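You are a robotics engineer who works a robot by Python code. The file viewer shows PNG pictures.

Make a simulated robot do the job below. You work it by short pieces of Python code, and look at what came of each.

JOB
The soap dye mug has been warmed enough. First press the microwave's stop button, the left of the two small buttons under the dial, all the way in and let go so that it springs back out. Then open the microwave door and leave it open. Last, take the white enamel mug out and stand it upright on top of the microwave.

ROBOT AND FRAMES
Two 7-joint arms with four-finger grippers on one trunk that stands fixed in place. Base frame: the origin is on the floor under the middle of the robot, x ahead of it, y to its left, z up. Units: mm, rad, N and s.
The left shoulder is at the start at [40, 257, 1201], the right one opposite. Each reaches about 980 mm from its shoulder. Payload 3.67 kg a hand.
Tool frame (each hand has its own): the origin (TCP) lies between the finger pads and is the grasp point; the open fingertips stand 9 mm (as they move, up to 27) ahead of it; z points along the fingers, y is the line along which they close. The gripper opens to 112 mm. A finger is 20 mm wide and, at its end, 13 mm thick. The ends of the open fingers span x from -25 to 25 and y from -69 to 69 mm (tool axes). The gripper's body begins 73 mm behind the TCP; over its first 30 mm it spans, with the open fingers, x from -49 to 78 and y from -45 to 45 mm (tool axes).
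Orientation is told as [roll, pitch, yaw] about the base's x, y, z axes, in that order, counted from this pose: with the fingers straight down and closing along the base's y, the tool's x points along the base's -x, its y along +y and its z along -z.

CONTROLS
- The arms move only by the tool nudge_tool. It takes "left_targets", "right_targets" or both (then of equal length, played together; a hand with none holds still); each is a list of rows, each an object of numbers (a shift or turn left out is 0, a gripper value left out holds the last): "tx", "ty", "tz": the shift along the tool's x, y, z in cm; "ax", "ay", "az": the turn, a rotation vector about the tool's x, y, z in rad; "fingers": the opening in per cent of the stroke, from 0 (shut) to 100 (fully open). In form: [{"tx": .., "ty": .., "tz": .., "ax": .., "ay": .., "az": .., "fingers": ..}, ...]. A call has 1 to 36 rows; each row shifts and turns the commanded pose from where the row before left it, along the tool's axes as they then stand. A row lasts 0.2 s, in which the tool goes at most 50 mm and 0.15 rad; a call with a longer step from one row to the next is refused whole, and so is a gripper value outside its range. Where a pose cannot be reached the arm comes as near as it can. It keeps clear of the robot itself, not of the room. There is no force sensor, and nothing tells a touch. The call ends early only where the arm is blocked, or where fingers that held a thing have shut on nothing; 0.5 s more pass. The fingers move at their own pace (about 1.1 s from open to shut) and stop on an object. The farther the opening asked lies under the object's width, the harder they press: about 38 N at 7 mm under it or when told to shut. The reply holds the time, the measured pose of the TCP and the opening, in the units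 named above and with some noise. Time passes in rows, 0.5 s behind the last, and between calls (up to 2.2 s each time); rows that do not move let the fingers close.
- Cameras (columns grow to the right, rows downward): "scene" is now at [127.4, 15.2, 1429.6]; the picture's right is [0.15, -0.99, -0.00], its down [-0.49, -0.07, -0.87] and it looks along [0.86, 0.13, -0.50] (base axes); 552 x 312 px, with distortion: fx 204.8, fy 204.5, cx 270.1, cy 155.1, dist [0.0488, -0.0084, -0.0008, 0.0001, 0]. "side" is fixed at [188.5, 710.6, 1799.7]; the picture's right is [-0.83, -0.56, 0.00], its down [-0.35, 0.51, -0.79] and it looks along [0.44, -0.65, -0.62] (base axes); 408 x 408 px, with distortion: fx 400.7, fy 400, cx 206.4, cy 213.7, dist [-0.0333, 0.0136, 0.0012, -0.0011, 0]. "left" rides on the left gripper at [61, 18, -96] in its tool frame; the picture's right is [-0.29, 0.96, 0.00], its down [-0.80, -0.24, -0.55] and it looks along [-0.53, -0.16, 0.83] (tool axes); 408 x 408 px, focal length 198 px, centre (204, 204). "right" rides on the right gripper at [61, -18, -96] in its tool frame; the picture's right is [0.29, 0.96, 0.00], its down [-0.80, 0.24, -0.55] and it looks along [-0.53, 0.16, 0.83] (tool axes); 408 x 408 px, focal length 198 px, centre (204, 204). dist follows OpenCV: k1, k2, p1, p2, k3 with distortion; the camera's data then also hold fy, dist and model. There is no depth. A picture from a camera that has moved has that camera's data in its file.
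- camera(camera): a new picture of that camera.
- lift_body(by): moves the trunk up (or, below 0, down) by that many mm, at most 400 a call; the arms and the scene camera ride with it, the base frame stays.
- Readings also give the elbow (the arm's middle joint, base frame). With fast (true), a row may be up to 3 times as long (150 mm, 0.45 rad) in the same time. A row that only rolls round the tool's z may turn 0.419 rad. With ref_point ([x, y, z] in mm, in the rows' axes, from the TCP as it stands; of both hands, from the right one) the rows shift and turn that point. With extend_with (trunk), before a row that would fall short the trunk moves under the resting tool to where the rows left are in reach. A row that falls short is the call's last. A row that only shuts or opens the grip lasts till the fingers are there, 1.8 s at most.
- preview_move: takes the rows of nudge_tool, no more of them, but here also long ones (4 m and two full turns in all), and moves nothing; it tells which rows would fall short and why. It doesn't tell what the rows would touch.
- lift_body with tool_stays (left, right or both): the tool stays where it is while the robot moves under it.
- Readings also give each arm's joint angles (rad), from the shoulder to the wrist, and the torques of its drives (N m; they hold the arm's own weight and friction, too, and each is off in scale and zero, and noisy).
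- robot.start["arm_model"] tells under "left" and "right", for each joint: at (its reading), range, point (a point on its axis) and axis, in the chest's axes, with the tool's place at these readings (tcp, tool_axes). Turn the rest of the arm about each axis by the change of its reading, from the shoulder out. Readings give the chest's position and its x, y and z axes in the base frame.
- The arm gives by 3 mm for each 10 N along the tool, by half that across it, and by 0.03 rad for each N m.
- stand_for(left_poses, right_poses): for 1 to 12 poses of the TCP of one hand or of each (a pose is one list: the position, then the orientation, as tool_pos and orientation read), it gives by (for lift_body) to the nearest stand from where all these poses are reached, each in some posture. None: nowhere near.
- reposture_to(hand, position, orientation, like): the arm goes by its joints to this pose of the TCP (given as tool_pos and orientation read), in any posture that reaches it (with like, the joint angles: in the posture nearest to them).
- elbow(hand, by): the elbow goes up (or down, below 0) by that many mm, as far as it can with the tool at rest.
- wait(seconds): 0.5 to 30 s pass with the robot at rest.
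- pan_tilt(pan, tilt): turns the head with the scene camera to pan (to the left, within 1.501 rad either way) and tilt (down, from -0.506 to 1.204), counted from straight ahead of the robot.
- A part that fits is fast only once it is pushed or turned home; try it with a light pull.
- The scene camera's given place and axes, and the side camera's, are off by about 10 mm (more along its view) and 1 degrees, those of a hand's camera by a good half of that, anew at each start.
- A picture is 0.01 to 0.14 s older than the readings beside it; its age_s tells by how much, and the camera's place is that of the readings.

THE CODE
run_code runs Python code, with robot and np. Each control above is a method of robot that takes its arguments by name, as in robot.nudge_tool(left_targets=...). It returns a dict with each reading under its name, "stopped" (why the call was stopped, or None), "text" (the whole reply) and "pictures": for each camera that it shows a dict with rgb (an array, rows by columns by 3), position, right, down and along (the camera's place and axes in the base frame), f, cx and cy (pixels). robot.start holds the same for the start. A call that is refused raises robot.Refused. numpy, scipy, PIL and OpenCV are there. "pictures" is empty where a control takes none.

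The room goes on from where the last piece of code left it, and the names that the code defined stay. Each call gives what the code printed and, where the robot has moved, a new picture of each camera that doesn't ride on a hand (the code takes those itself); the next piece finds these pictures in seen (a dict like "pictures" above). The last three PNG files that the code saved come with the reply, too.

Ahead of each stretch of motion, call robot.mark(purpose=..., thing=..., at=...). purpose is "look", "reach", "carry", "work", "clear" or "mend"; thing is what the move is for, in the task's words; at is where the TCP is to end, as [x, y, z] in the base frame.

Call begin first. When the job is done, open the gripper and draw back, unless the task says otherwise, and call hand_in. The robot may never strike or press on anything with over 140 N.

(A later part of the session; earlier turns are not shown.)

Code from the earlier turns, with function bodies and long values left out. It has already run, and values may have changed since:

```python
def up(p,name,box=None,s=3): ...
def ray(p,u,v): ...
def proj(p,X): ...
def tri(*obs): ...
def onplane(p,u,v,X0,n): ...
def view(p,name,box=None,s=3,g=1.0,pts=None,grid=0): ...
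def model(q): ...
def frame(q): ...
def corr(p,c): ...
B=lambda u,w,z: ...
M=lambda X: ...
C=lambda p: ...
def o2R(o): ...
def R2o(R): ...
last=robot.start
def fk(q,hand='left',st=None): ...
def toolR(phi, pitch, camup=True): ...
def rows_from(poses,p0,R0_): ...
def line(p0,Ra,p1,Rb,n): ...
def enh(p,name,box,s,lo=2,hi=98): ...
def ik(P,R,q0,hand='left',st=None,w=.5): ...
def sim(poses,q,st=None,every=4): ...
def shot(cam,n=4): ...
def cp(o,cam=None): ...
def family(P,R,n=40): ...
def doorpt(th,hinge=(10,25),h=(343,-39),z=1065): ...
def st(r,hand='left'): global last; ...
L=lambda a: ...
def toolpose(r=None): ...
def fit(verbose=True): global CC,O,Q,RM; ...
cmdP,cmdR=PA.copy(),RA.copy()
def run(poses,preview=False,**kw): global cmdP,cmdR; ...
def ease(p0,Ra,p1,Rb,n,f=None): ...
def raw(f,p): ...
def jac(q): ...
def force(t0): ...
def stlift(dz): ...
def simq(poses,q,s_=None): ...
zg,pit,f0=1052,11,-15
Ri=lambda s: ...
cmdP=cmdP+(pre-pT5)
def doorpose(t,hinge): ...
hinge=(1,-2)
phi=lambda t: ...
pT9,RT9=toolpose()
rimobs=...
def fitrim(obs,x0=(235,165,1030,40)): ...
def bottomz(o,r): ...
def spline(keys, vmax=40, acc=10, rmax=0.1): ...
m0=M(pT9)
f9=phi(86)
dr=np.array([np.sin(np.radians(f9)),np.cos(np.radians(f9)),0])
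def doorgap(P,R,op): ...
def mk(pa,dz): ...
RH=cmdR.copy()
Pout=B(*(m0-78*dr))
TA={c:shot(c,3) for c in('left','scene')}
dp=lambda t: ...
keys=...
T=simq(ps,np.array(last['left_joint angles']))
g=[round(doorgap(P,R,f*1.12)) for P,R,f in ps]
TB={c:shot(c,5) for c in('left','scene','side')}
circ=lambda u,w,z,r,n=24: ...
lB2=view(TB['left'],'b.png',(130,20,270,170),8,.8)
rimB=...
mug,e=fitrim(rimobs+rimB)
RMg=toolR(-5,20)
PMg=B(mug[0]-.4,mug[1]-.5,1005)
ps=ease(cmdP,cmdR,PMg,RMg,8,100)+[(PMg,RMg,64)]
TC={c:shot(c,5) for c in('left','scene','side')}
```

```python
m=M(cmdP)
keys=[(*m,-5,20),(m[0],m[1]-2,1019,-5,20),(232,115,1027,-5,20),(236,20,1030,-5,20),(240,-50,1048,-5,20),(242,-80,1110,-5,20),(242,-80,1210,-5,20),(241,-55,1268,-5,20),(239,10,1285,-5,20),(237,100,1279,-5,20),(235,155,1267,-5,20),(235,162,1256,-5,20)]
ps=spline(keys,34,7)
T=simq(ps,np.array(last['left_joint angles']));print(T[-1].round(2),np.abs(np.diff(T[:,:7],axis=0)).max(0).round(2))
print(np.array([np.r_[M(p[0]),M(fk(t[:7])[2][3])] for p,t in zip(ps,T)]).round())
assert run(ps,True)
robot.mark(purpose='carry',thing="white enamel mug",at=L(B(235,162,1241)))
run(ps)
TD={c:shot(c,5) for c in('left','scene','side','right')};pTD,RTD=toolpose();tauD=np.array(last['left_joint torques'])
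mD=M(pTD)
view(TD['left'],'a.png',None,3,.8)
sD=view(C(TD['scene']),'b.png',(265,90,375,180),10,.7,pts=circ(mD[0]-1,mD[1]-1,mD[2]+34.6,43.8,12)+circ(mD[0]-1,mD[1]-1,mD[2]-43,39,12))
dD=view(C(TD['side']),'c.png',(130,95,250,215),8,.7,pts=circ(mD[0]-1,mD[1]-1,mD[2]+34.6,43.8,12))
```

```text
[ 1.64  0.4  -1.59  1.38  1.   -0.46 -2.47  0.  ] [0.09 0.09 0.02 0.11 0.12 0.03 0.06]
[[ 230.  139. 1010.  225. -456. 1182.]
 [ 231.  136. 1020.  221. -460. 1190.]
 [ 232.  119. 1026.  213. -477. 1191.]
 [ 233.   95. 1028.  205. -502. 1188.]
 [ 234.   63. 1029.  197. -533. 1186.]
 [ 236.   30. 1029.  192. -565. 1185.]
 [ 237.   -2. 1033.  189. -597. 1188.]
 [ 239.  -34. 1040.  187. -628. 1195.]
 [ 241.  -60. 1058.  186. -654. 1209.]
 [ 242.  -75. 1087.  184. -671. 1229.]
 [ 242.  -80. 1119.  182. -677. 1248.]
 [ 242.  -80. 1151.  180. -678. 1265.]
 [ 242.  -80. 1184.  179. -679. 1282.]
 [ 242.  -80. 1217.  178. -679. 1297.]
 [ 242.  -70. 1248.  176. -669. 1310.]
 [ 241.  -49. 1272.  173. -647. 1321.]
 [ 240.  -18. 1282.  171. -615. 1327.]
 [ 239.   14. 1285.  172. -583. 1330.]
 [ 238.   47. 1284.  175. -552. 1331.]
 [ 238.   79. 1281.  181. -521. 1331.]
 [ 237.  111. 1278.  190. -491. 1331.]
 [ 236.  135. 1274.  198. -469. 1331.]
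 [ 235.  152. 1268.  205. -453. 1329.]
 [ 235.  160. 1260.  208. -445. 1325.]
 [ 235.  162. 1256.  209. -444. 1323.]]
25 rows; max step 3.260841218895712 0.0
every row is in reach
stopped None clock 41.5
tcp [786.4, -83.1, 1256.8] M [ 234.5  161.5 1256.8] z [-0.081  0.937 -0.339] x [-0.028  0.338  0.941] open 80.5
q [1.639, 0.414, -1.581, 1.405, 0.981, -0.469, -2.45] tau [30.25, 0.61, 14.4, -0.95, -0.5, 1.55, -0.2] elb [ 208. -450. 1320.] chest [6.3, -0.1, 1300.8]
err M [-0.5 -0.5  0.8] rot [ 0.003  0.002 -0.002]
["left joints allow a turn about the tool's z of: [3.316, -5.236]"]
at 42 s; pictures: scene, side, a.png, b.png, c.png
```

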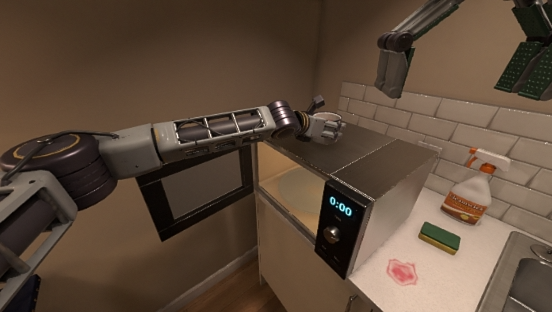

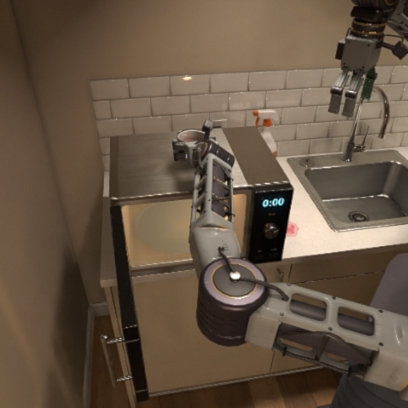

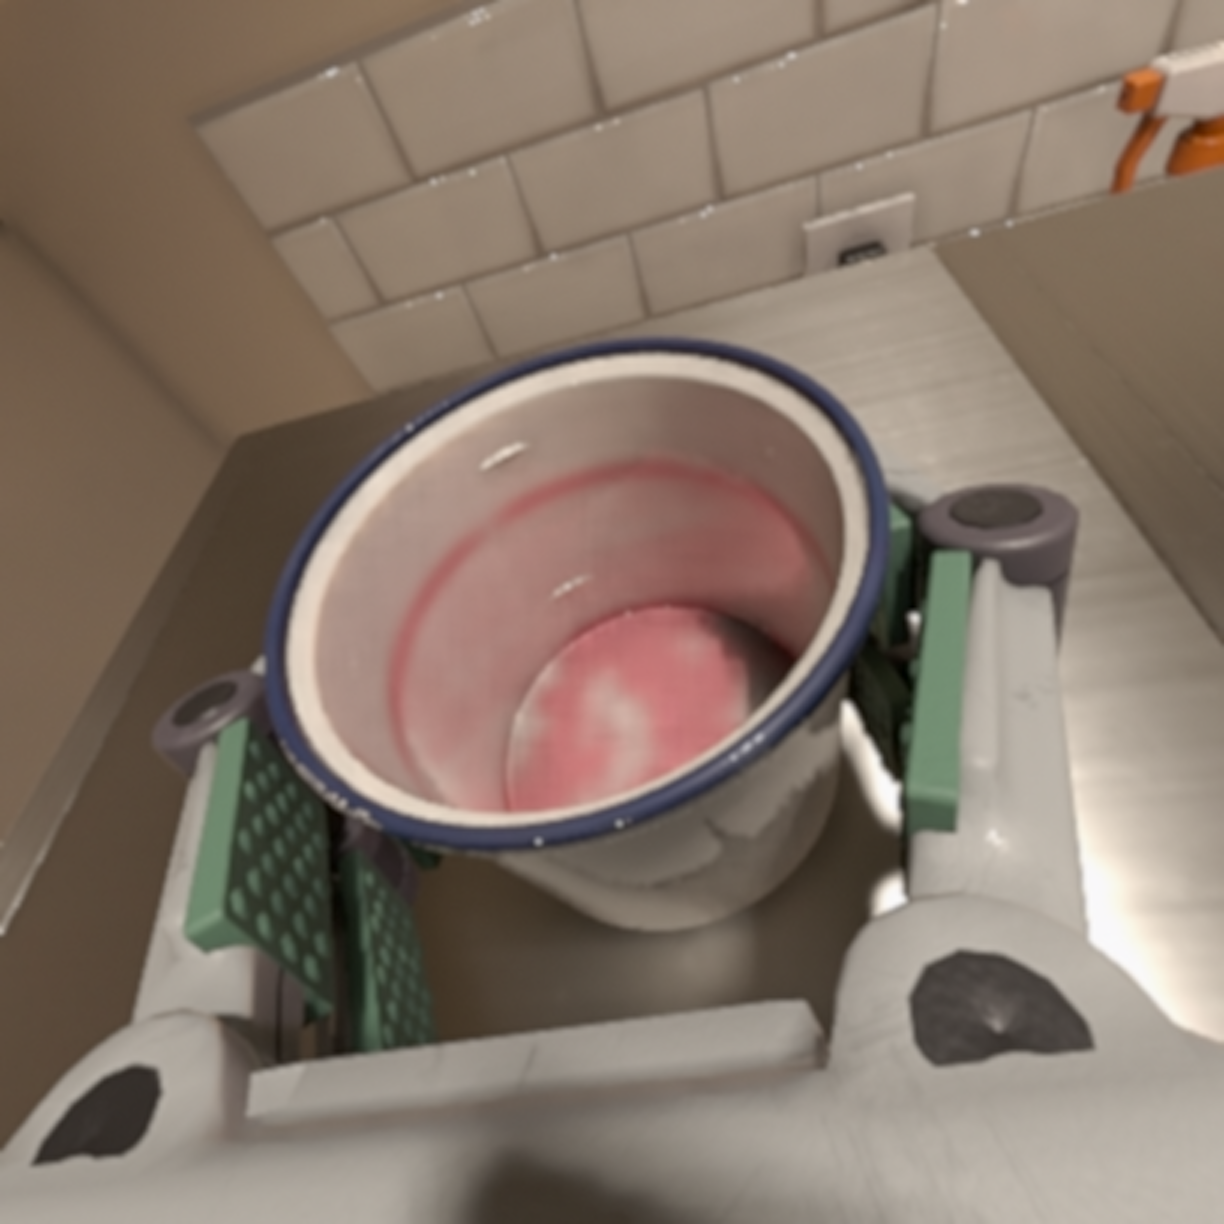

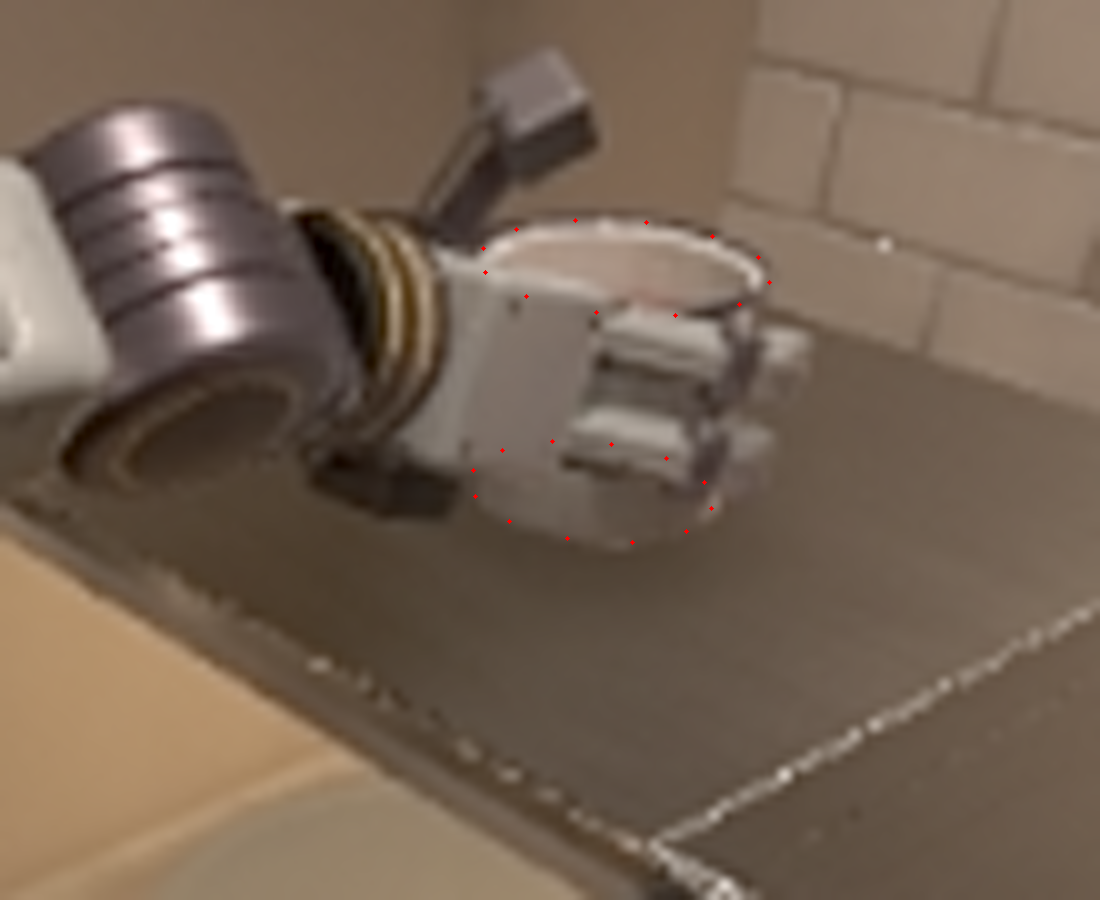

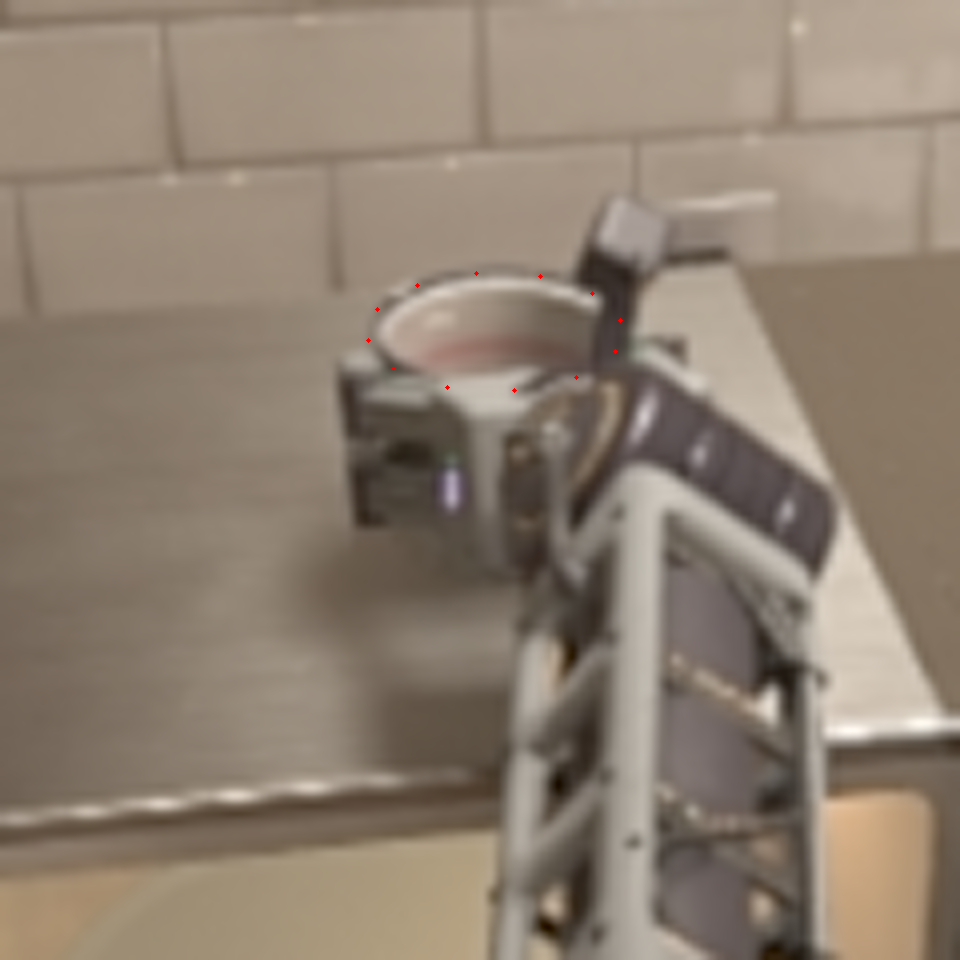

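```python
ps=[(B(235,162,z),cmdR) for z in(1253,1249,1245.5,1243,1241,1239.5,1238.5)]
robot.mark(purpose='carry',thing="white enamel mug",at=L(ps[-1][0]))
run(ps);print('F',force(tauD))
TE={c:shot(c,4) for c in('left','scene')}
view(TE['left'],'a.png',None,3,.8)
view(TE['scene'],'b.png',(265,90,375,180),10,.7)
```

```text
stopped None clock 43.3
tcp [785.0, -82.8, 1243.2] M [ 235.3  160.3 1243.2] z [-0.082  0.937 -0.34 ] x [-0.03   0.339  0.94 ] open 80.5
q [1.613, 0.415, -1.581, 1.405, 0.948, -0.457, -2.433] tau [23.91, 0.03, 8.92, -0.73, -0.39, 0.33, -0.17] elb [ 209. -449. 1315.] chest [5.8, -1.2, 1300.5]
err M [ 0.3 -1.7  4.7] rot [ 0.002 -0.     0.001]
["left joints allow a turn about the tool's z of: [3.142, -4.887]"]
F [ 0.   1.5 -8.8]
at 43 s; pictures: scene, side, a.png, b.png
```

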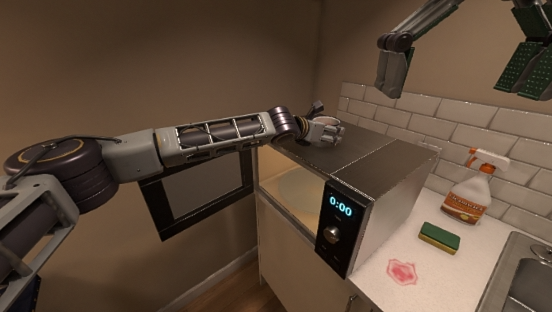

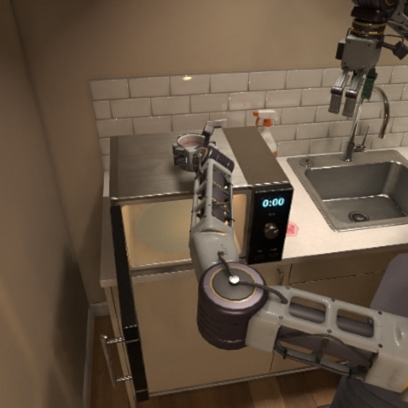

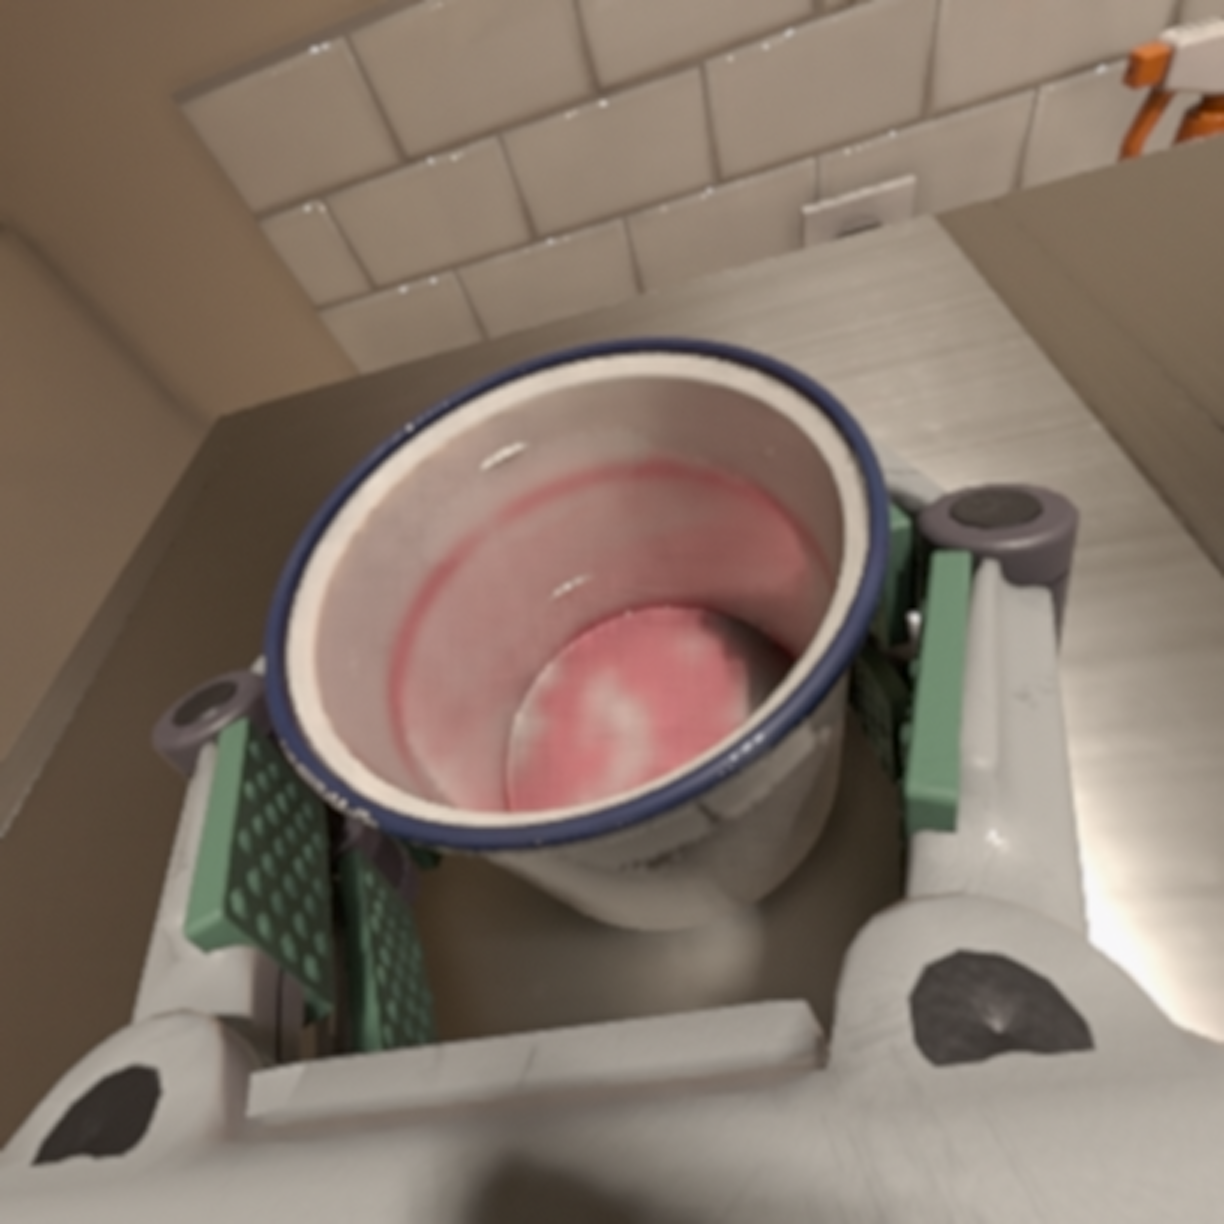

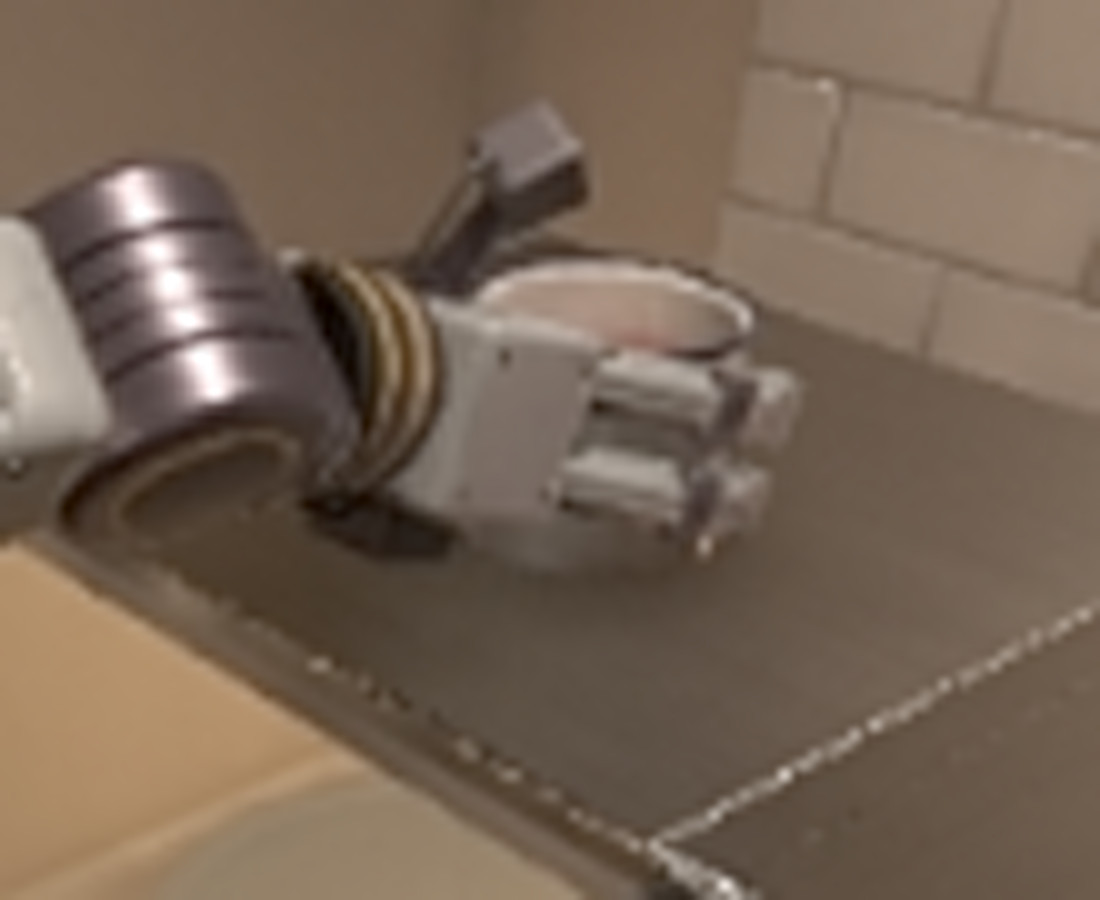

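```python
P=B(235,161.5,1242);Pe=B(252,-40,1305)
ps=[(P,cmdR,100),(P,cmdR,100)]+ease(P,cmdR,Pe,cmdR,10,100)
assert run(ps,True)
robot.mark(purpose='clear',thing="white enamel mug",at=L(Pe))
run(ps)
TF={c:shot(c,5) for c in('left','scene','side')}
view(C(TF['left']),'a.png',None,3,.8,pts=circ(234,159,1277.8,43.8,12))
view(C(TF['scene']),'b.png',(120,80,510,312),3,.7,pts=dp(86)+[B(*model(Q)[k]) for k in('TR','BR','TRb','TLb')])
view(TF['side'],'c.png',(90,95,310,315),5,.7)
```

```text
12 rows; max step 3.2725268100680407 0.0
every row is in reach
stopped None clock 46.6
tcp [628.9, 49.8, 1304.9] M [ 252.3  -43.9 1304.9] z [-0.083  0.937 -0.34 ] x [-0.031  0.338  0.94 ] open 111.8
q [1.703, 0.963, -1.506, 2.079, 0.99, -0.621, -2.36] tau [20.64, -0.86, 12.73, -2.05, -0.76, 1.13, -0.13] elb [ 173. -640. 1334.] chest [5.8, -0.9, 1299.2]
err M [ 0.3 -3.9 -0.1] rot [ 0.002 -0.001  0.002]
["left joints allow a turn about the tool's z of: [2.269, -6.283]"]
at 47 s; pictures: scene, side, a.png, b.png, c.png
```

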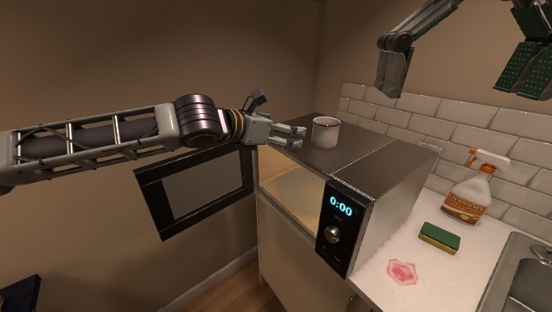

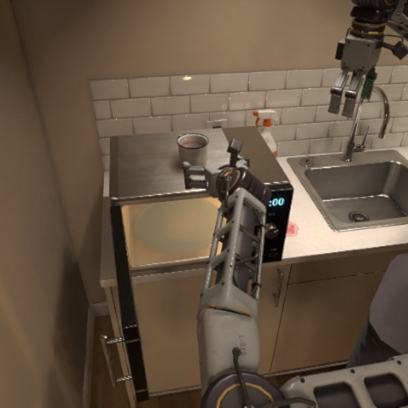

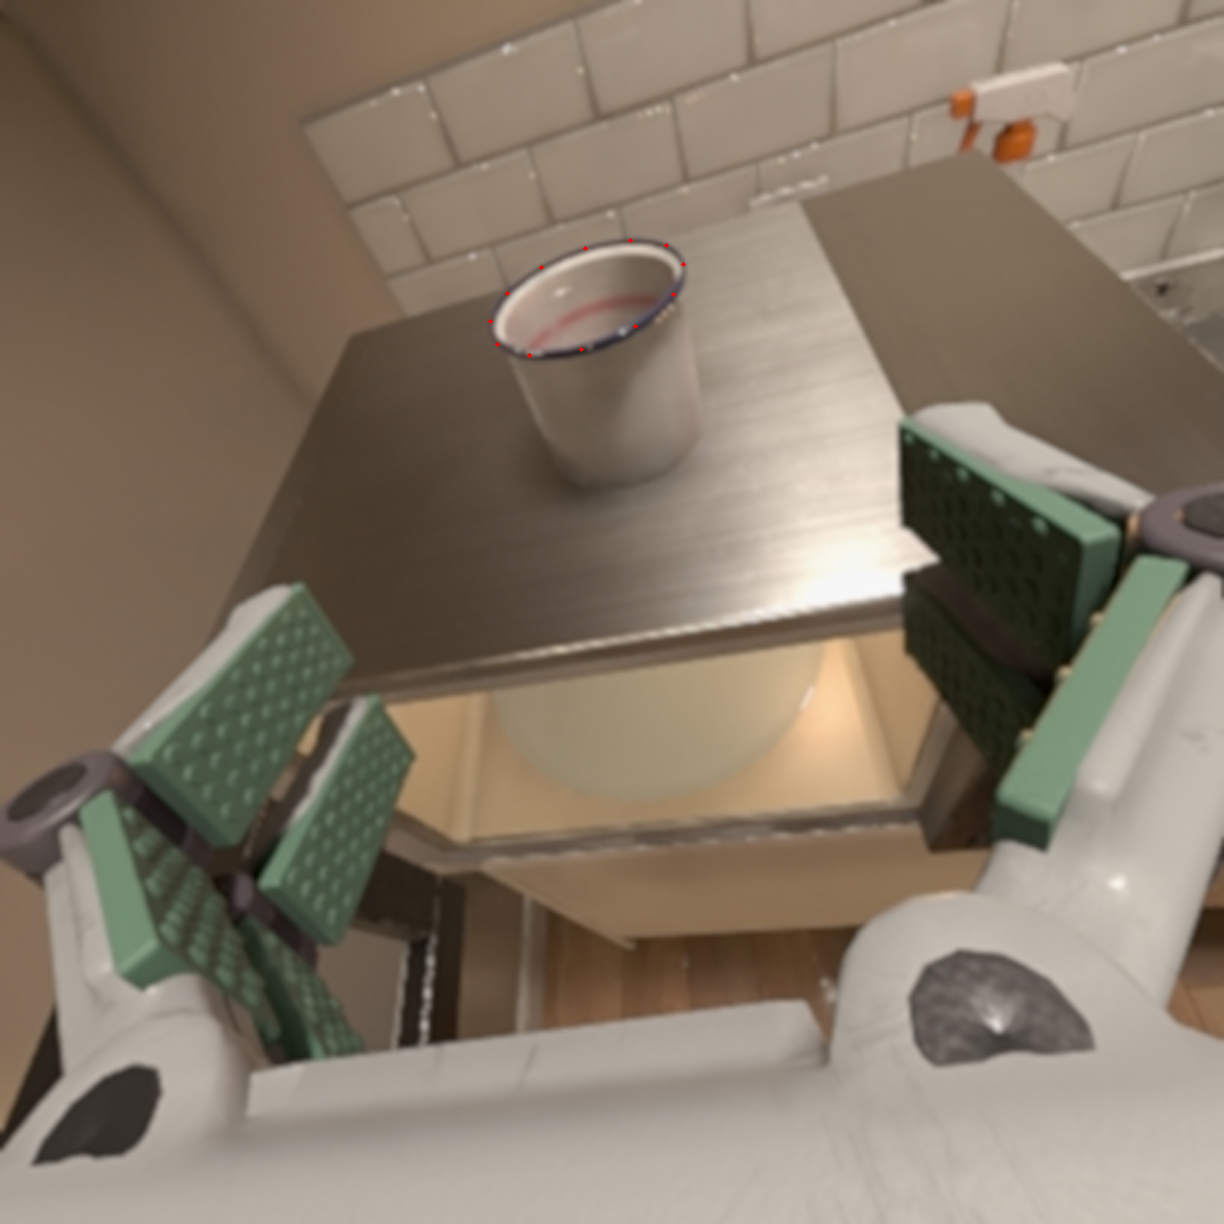

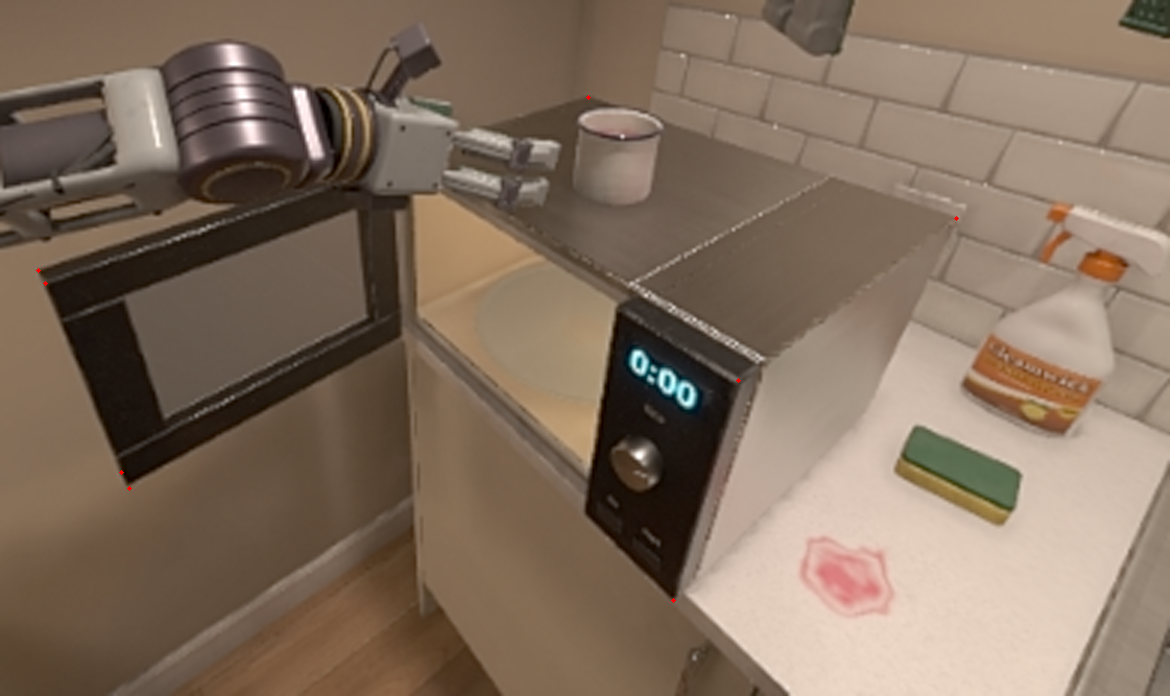

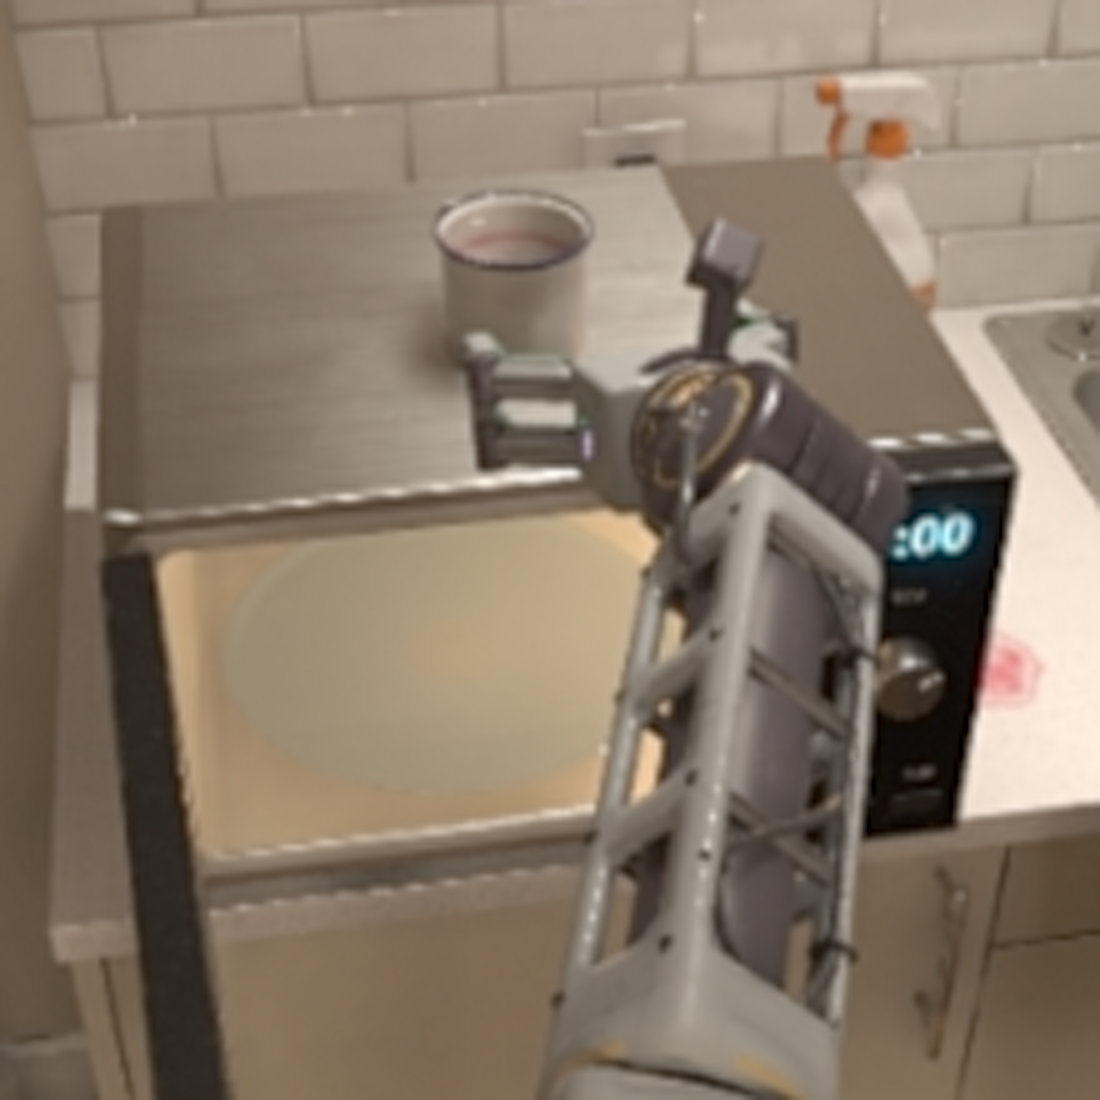

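Request:
hand_in()

```text
Handed in.
```

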